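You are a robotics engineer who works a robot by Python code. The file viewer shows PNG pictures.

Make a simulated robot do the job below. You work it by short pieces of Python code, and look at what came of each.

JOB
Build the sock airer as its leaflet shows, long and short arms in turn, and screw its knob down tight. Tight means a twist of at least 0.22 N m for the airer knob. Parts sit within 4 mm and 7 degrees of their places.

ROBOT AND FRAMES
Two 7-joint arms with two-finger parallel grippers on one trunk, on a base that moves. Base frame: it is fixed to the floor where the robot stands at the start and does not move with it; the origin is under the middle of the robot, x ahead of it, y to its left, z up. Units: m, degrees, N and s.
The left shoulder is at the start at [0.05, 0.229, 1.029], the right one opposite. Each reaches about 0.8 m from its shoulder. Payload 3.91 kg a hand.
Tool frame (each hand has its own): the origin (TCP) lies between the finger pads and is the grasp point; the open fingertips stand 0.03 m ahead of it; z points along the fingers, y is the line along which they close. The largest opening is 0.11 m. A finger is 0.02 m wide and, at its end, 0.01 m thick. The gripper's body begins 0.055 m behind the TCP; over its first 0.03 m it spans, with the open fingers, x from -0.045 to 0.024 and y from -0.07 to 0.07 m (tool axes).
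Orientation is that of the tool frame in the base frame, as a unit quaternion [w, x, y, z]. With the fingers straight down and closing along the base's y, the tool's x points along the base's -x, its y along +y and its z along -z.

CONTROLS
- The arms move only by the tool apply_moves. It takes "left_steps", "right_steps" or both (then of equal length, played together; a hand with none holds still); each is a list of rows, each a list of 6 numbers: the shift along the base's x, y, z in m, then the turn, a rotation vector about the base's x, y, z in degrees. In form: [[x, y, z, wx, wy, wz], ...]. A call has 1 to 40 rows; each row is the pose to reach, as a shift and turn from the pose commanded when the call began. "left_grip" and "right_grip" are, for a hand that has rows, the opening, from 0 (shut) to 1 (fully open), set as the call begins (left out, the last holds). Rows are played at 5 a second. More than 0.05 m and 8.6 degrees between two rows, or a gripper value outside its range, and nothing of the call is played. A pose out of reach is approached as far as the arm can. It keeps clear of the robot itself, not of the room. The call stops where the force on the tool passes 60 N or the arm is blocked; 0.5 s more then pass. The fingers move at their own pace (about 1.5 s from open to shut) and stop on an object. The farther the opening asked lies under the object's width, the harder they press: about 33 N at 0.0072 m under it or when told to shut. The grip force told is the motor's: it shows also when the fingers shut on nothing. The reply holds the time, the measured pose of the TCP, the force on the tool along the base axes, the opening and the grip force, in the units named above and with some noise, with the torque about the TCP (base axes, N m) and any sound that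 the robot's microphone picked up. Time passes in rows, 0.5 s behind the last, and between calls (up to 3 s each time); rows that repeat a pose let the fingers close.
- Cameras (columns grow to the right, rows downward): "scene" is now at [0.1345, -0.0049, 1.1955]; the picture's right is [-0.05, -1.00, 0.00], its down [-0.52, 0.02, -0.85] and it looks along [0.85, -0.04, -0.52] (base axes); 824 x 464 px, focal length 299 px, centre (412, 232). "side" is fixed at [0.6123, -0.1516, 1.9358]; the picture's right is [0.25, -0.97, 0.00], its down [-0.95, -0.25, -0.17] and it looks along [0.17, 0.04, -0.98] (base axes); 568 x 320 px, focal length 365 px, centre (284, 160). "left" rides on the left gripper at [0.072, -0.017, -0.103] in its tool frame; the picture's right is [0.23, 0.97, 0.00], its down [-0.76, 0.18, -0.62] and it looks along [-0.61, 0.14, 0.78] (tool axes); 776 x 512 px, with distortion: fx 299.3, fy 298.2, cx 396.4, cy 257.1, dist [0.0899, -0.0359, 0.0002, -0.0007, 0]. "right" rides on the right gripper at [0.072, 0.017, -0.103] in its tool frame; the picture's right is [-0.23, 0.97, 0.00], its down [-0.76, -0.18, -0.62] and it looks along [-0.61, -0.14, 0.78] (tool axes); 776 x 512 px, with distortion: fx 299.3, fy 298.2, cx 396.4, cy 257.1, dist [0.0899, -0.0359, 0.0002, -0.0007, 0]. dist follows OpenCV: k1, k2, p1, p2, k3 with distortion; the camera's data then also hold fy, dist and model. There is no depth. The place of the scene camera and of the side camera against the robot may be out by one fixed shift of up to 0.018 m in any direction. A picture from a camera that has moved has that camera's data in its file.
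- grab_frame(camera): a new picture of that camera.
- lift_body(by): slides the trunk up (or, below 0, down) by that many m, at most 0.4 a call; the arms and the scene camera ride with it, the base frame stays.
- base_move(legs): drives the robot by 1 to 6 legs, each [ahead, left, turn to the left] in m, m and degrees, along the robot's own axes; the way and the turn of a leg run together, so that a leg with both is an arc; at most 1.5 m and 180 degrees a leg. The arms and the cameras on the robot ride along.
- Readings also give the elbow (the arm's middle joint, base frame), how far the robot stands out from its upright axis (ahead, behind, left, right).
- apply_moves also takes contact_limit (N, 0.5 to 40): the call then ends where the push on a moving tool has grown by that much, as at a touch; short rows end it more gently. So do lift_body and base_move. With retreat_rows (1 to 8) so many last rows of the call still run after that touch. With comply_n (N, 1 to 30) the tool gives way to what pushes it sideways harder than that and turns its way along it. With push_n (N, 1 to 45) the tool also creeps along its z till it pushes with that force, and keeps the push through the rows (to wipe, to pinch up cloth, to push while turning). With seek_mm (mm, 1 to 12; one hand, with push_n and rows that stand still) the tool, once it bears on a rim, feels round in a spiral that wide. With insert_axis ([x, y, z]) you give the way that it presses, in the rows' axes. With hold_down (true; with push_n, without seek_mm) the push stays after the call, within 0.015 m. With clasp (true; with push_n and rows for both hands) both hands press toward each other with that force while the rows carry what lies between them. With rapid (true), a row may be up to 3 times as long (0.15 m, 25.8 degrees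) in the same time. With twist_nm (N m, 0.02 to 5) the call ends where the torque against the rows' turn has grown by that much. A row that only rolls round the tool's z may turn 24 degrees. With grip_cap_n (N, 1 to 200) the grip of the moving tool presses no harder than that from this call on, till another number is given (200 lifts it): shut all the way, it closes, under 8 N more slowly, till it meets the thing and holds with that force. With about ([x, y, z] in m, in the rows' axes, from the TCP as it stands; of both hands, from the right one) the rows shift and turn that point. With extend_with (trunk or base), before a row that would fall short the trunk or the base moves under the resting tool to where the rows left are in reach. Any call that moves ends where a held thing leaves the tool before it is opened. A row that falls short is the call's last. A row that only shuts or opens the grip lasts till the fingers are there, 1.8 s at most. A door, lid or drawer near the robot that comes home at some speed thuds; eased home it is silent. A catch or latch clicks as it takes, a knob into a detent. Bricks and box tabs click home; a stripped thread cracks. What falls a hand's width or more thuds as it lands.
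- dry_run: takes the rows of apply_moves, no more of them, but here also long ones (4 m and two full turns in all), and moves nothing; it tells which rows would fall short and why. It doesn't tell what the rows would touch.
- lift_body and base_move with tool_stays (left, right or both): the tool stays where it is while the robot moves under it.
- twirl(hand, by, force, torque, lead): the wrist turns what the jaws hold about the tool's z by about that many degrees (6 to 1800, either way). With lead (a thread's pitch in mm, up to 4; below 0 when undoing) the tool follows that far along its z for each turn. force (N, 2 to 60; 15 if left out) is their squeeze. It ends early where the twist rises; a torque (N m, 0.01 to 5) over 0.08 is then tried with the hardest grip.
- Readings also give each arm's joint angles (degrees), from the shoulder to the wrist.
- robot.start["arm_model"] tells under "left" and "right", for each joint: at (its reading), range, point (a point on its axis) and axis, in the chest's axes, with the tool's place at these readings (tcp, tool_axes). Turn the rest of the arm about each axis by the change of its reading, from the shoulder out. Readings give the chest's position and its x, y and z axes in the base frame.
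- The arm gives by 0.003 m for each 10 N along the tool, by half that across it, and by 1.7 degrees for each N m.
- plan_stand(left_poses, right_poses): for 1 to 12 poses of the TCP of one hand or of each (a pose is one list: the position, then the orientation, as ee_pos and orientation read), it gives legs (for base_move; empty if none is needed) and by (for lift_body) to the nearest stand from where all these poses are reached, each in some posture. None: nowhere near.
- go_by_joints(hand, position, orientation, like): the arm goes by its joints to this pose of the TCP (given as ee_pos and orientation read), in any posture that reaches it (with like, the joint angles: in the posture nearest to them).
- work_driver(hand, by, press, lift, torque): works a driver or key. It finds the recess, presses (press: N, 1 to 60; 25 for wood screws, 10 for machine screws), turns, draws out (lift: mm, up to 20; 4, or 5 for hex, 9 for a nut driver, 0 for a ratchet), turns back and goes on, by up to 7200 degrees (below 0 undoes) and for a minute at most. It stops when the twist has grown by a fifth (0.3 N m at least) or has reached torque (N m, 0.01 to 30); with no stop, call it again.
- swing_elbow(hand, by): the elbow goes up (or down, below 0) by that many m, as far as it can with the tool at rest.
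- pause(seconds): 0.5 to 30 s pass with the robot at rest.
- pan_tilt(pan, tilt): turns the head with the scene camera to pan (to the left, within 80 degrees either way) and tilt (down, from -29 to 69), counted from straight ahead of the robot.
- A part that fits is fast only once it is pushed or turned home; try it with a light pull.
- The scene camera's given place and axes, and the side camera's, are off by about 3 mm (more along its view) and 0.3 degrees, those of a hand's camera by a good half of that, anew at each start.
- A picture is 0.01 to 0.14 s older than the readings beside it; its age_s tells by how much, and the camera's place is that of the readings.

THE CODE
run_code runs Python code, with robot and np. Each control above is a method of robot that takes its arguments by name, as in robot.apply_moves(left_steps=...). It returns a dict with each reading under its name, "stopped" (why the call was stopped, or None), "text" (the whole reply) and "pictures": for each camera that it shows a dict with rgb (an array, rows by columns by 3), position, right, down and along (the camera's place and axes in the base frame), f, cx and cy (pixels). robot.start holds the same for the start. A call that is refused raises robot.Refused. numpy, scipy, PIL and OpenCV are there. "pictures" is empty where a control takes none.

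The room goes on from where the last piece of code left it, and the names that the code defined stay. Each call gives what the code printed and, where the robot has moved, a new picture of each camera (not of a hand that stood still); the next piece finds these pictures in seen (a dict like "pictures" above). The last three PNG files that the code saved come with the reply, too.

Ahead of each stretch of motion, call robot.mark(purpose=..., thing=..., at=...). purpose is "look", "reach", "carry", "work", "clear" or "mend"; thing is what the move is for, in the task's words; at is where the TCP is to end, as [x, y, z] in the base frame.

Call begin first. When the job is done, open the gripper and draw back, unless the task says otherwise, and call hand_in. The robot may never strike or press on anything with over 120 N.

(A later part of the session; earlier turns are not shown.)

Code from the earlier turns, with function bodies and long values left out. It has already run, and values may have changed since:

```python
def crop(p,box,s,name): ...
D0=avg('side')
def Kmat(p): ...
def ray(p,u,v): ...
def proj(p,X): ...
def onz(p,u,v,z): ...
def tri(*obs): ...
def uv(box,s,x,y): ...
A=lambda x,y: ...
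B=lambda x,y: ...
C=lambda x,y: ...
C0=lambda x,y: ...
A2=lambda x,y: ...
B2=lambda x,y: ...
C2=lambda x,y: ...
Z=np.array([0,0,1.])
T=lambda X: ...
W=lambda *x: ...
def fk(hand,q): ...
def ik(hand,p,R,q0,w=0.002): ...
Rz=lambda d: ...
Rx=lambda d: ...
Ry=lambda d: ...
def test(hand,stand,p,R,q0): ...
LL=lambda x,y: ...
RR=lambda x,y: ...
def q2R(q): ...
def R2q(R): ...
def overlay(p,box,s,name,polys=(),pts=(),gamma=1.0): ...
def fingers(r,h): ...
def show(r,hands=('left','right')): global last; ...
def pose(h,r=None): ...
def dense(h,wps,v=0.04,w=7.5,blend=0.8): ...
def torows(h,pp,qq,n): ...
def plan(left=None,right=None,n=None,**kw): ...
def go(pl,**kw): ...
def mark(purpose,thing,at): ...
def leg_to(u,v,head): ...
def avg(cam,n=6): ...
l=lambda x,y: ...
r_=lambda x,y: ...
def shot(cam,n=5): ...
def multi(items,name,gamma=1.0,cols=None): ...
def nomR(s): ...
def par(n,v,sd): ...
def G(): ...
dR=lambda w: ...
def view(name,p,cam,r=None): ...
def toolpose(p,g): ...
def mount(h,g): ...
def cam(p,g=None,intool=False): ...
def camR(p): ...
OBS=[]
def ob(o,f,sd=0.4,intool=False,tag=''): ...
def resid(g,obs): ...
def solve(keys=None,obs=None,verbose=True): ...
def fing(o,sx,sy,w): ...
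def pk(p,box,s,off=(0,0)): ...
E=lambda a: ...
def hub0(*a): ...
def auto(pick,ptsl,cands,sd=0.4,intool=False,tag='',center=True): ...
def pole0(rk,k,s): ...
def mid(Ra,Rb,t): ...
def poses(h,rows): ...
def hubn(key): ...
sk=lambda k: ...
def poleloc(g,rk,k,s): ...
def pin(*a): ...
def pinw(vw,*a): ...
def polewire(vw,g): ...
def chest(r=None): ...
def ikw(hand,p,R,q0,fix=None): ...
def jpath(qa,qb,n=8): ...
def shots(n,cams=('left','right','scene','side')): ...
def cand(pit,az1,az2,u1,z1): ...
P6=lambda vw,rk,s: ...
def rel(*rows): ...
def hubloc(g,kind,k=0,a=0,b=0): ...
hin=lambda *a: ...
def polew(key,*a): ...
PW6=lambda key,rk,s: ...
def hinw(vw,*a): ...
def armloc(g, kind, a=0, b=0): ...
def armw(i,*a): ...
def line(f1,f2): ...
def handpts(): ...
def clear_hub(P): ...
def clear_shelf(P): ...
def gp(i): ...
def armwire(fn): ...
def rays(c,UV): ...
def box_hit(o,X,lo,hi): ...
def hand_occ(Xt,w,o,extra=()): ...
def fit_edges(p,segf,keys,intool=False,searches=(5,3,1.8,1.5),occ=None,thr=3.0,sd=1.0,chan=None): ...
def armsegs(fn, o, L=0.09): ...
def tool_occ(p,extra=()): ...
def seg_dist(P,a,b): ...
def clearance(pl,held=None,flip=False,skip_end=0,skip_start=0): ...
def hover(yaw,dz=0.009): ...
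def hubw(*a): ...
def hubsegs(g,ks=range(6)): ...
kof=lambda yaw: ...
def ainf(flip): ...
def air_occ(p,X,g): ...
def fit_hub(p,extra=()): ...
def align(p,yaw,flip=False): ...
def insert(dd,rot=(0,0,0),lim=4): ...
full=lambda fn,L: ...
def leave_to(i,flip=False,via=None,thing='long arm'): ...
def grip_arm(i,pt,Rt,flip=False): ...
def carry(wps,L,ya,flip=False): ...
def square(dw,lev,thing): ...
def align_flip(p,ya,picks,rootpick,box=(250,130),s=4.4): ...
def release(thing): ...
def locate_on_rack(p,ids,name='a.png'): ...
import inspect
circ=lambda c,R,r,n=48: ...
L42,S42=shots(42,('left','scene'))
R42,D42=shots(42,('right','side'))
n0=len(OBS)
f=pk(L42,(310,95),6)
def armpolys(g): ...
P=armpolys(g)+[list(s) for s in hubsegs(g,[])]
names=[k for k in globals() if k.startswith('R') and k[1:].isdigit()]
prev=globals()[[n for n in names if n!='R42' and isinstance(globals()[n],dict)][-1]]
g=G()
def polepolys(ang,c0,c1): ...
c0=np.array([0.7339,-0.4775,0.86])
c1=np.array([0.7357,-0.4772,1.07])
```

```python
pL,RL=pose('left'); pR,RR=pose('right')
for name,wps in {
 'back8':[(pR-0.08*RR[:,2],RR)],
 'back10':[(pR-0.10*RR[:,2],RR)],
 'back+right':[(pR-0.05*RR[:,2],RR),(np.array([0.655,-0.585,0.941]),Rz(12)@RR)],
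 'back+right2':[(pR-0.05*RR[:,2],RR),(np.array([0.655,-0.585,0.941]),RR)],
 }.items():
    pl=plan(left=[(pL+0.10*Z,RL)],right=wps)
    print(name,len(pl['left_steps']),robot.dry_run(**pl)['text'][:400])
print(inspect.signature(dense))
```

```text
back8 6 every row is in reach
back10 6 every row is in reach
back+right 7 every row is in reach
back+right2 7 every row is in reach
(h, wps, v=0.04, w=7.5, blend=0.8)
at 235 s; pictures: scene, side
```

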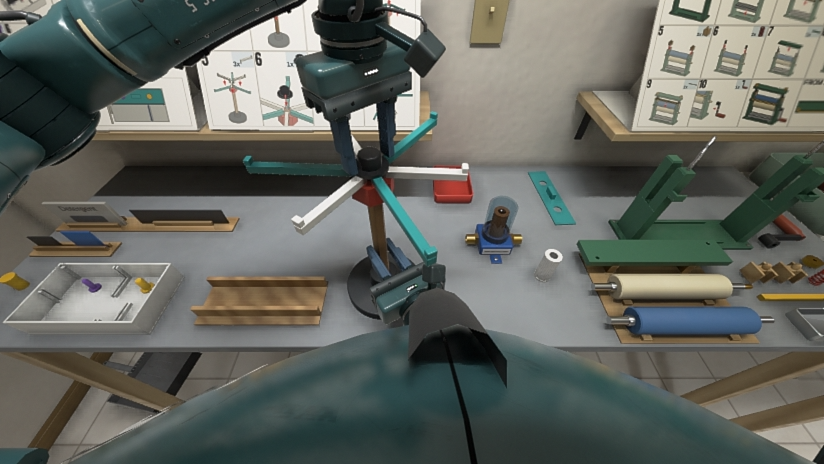

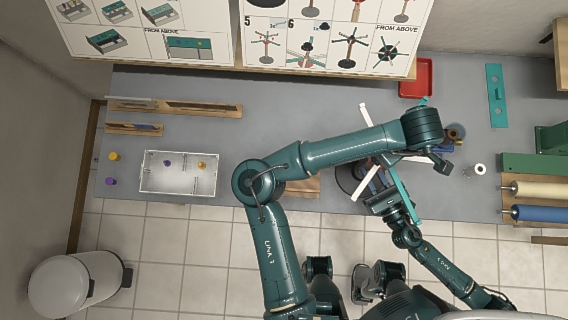

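```python
plL=plan(left=[(pL+0.11*Z,RL)],n=12)
plR=plan(right=[(pR-0.10*RR[:,2],RR)],n=7)
pl={'left_steps':plL['left_steps'],'right_steps':[[0.0]*6]*5+plR['right_steps']}
print(len(pl['left_steps']),len(pl['right_steps']))
print(np.round(pl['right_steps'],4)); print(np.round(pl['left_steps'],4))
t=robot.dry_run(**pl)['text']; print(t)
if 'every row is in reach' in t:
    mark('clear','sock airer',pR-0.10*RR[:,2])
    r=go(pl,right_grip=0.5)
    print([k for k in r if 'sound' in k], 'sound' in r['text'])
    L43,R43,S43,D43=shots(43)
    g=G(); P=armpolys(g)+[list(s) for s in hubsegs(g,[])]
    overlay(cam(S43),(230,90,490,340),4.5,'o2.png',P,gamma=0.8)
    overlay(cam(L43),(100,0,700,300),2.6,'o1.png',P[:8]+P[12:],gamma=0.8)
```

```text
12 12
[[ 0.      0.      0.      0.      0.      0.    ]
 [ 0.      0.      0.      0.      0.      0.    ]
 [ 0.      0.      0.      0.      0.      0.    ]
 [ 0.      0.      0.      0.      0.      0.    ]
 [ 0.      0.      0.      0.      0.      0.    ]
 [-0.0014 -0.0012 -0.      0.     -0.     -0.    ]
 [-0.009  -0.008  -0.      0.     -0.     -0.    ]
 [-0.0263 -0.0233 -0.0001  0.     -0.     -0.    ]
 [-0.0486 -0.043  -0.0002  0.     -0.     -0.    ]
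 [-0.0659 -0.0583 -0.0003  0.     -0.     -0.    ]
 [-0.0735 -0.065  -0.0003  0.     -0.     -0.    ]
 [-0.0749 -0.0663 -0.0003  0.     -0.     -0.    ]]
[[0.     0.     0.0006 0.     0.     0.    ]
 [0.     0.     0.0032 0.     0.     0.    ]
 [0.     0.     0.0093 0.     0.     0.    ]
 [0.     0.     0.0207 0.     0.     0.    ]
 [0.     0.     0.0365 0.     0.     0.    ]
 [0.     0.     0.0552 0.     0.     0.    ]
 [0.     0.     0.0738 0.     0.     0.    ]
 [0.     0.     0.0896 0.     0.     0.    ]
 [0.     0.     0.1008 0.     0.     0.    ]
 [0.     0.     0.1069 0.     0.     0.    ]
 [0.     0.     0.1095 0.     0.     0.    ]
 [0.     0.     0.11   0.     0.     0.    ]]
every row is in reach
t 238.3 stopped: None
  left T [ 0.7365 -0.4773  1.2627] x [-0.75  -0.661  0.005] z [ 0.    -0.008 -1.   ] F [-0.7 -0.3 -1.5] M [-0.02  0.    0.  ] w 0.0489 0.1 q [117.7, 21.5, -87.0, 84.6, -64.8, 104.3, -71.0]
  right T [ 0.6324 -0.5396  0.9406] x [-0.003 -0.002  1.   ] z [0.86  0.511 0.003] F [ 0.6  0.1 -0.1] M [ 0.03 -0.01  0.01] w 0.0553 0.1 q [-1.4, 30.4, -62.9, 119.3, -76.8, -35.5, -91.5]
   left joints allow a turn about the tool's z of : [100.0, -270.0]
   right joints allow a turn about the tool's z of : [30.0, -90.0]
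[] False
left cam in tool [ 0.0732 -0.0156 -0.1032] [[0.2267, 0.974, 0.0], [-0.7615, 0.1772, -0.6234], [-0.6072, 0.1413, 0.7819]]
right cam in tool [ 0.0711  0.0154 -0.1021] [[-0.2261, 0.9741, 0.0019], [-0.762, -0.1756, -0.6233], [-0.6068, -0.1424, 0.782]]
at 238 s; pictures: scene, right, left, side, o2.png, o1.png
```

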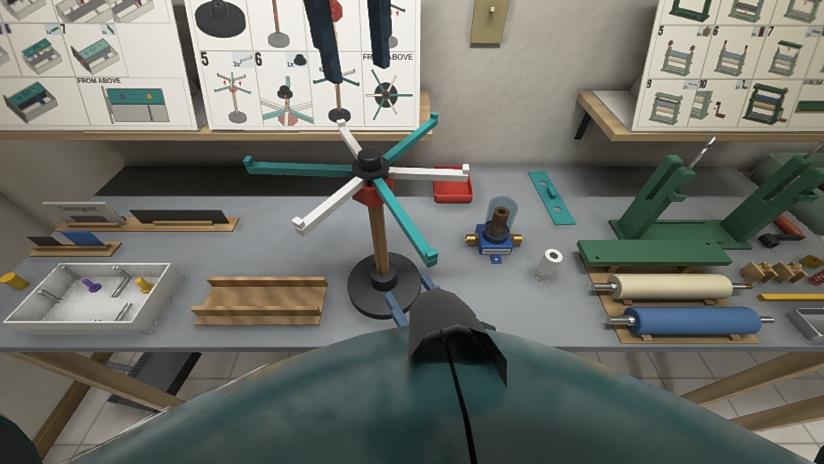

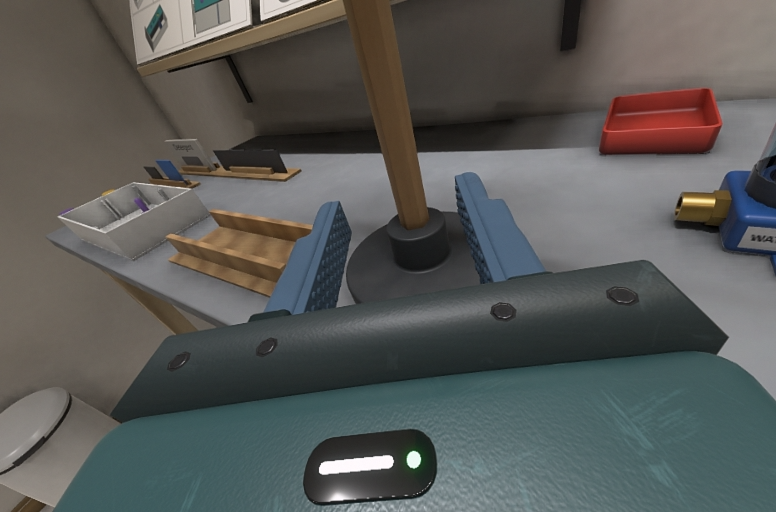

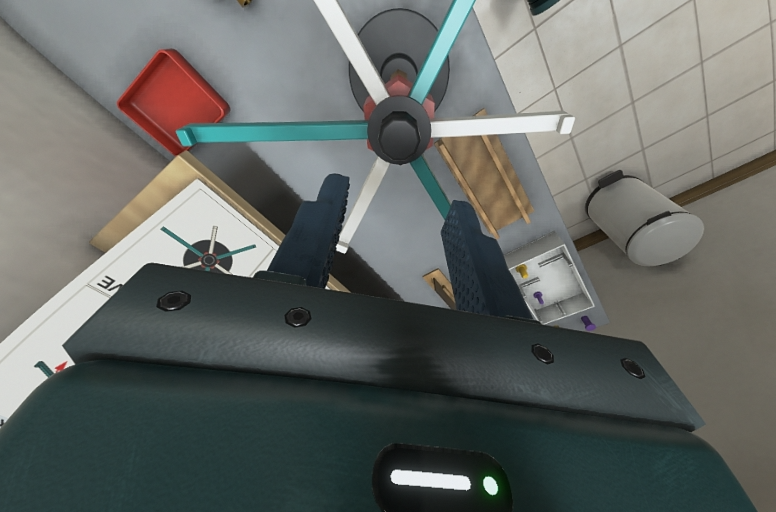

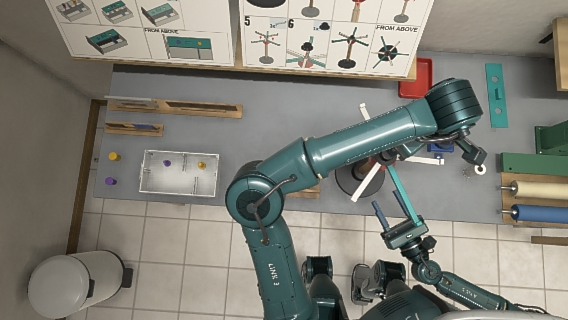

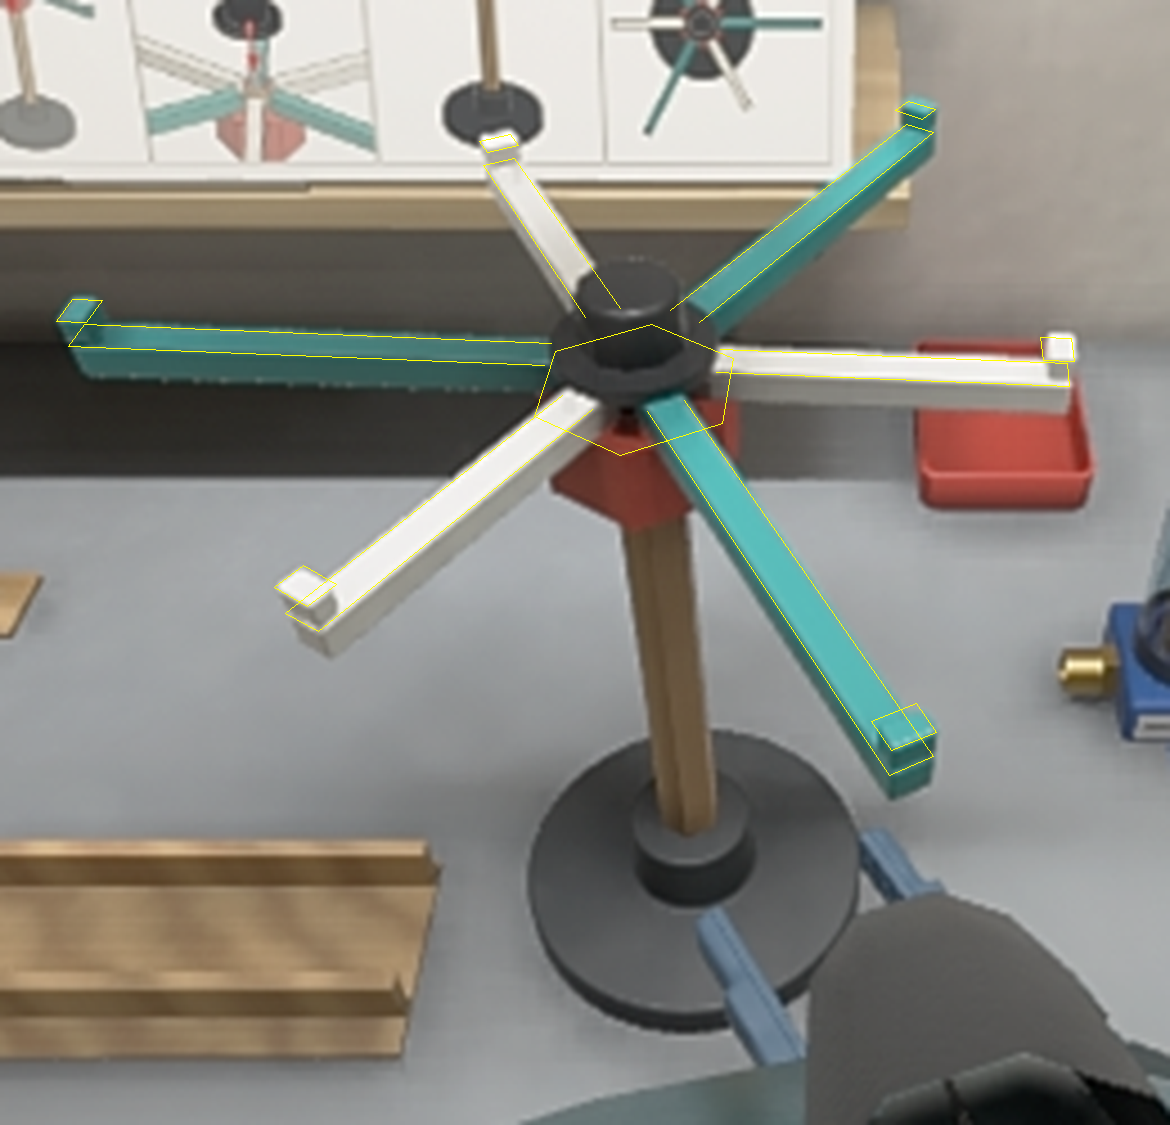

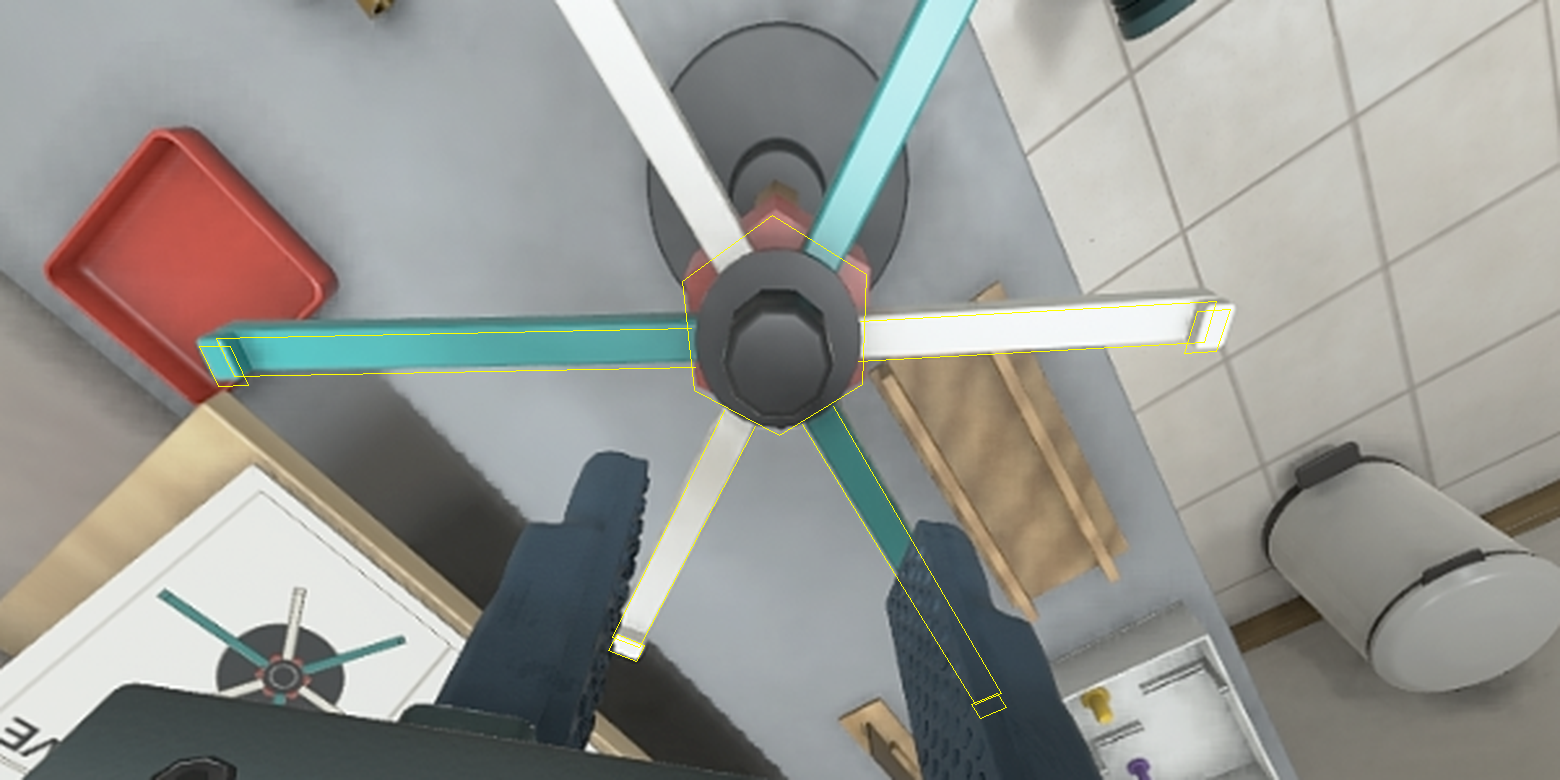

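```python
multi([(D0,(80,40,568,250),2.6),(D43,(80,40,568,250),2.6)],'m1.png',0.9,cols=1)
multi([(R43,(340,160,500,310),5)],'m2.png',0.6)
```

```text
at 238 s; pictures: m1.png, m2.png
```

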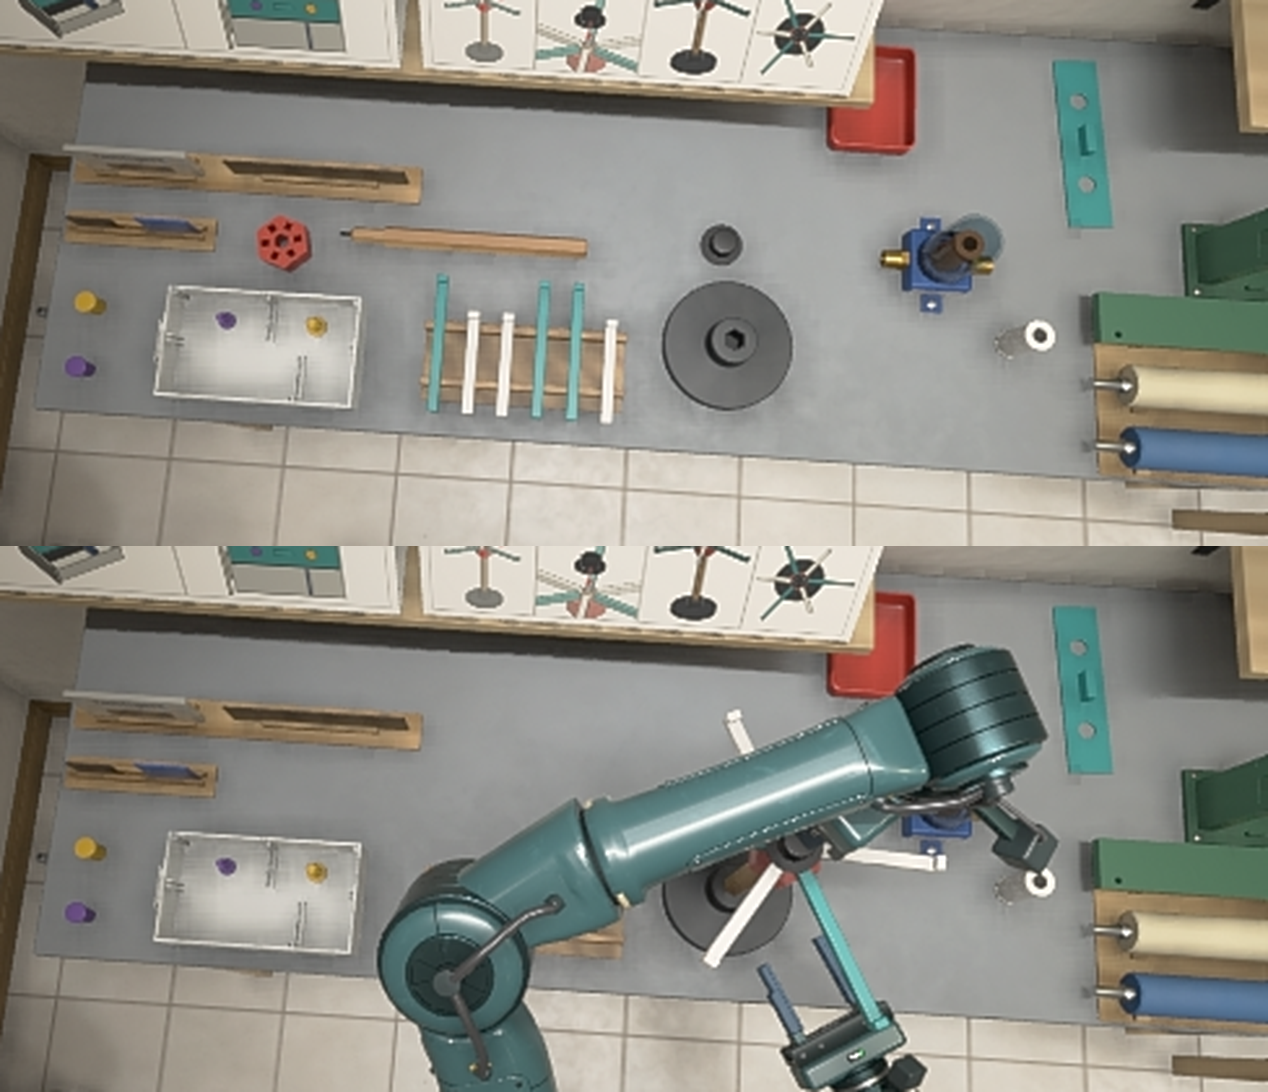

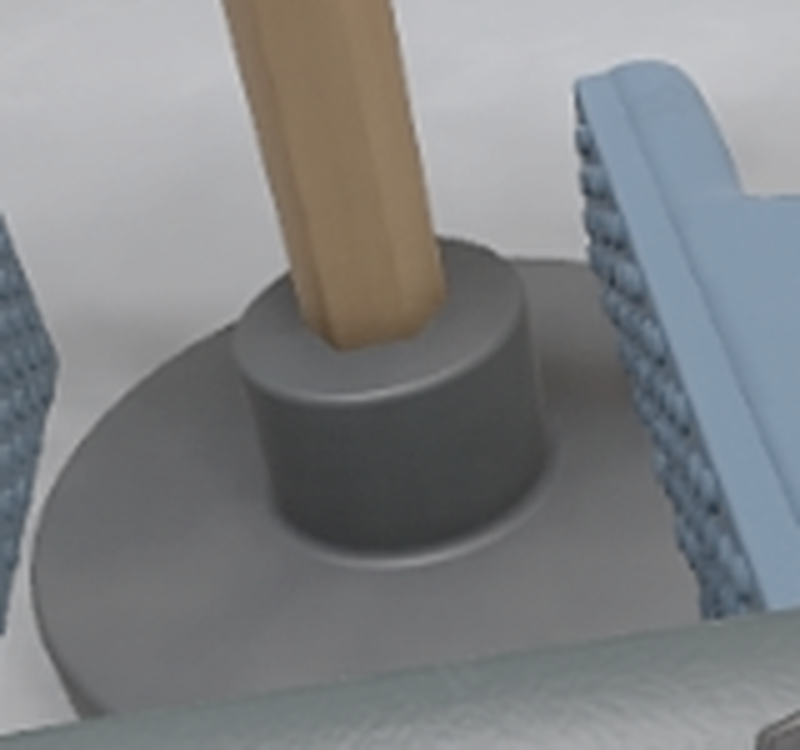

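Request:
hand_in()

```text
Handed in.
```

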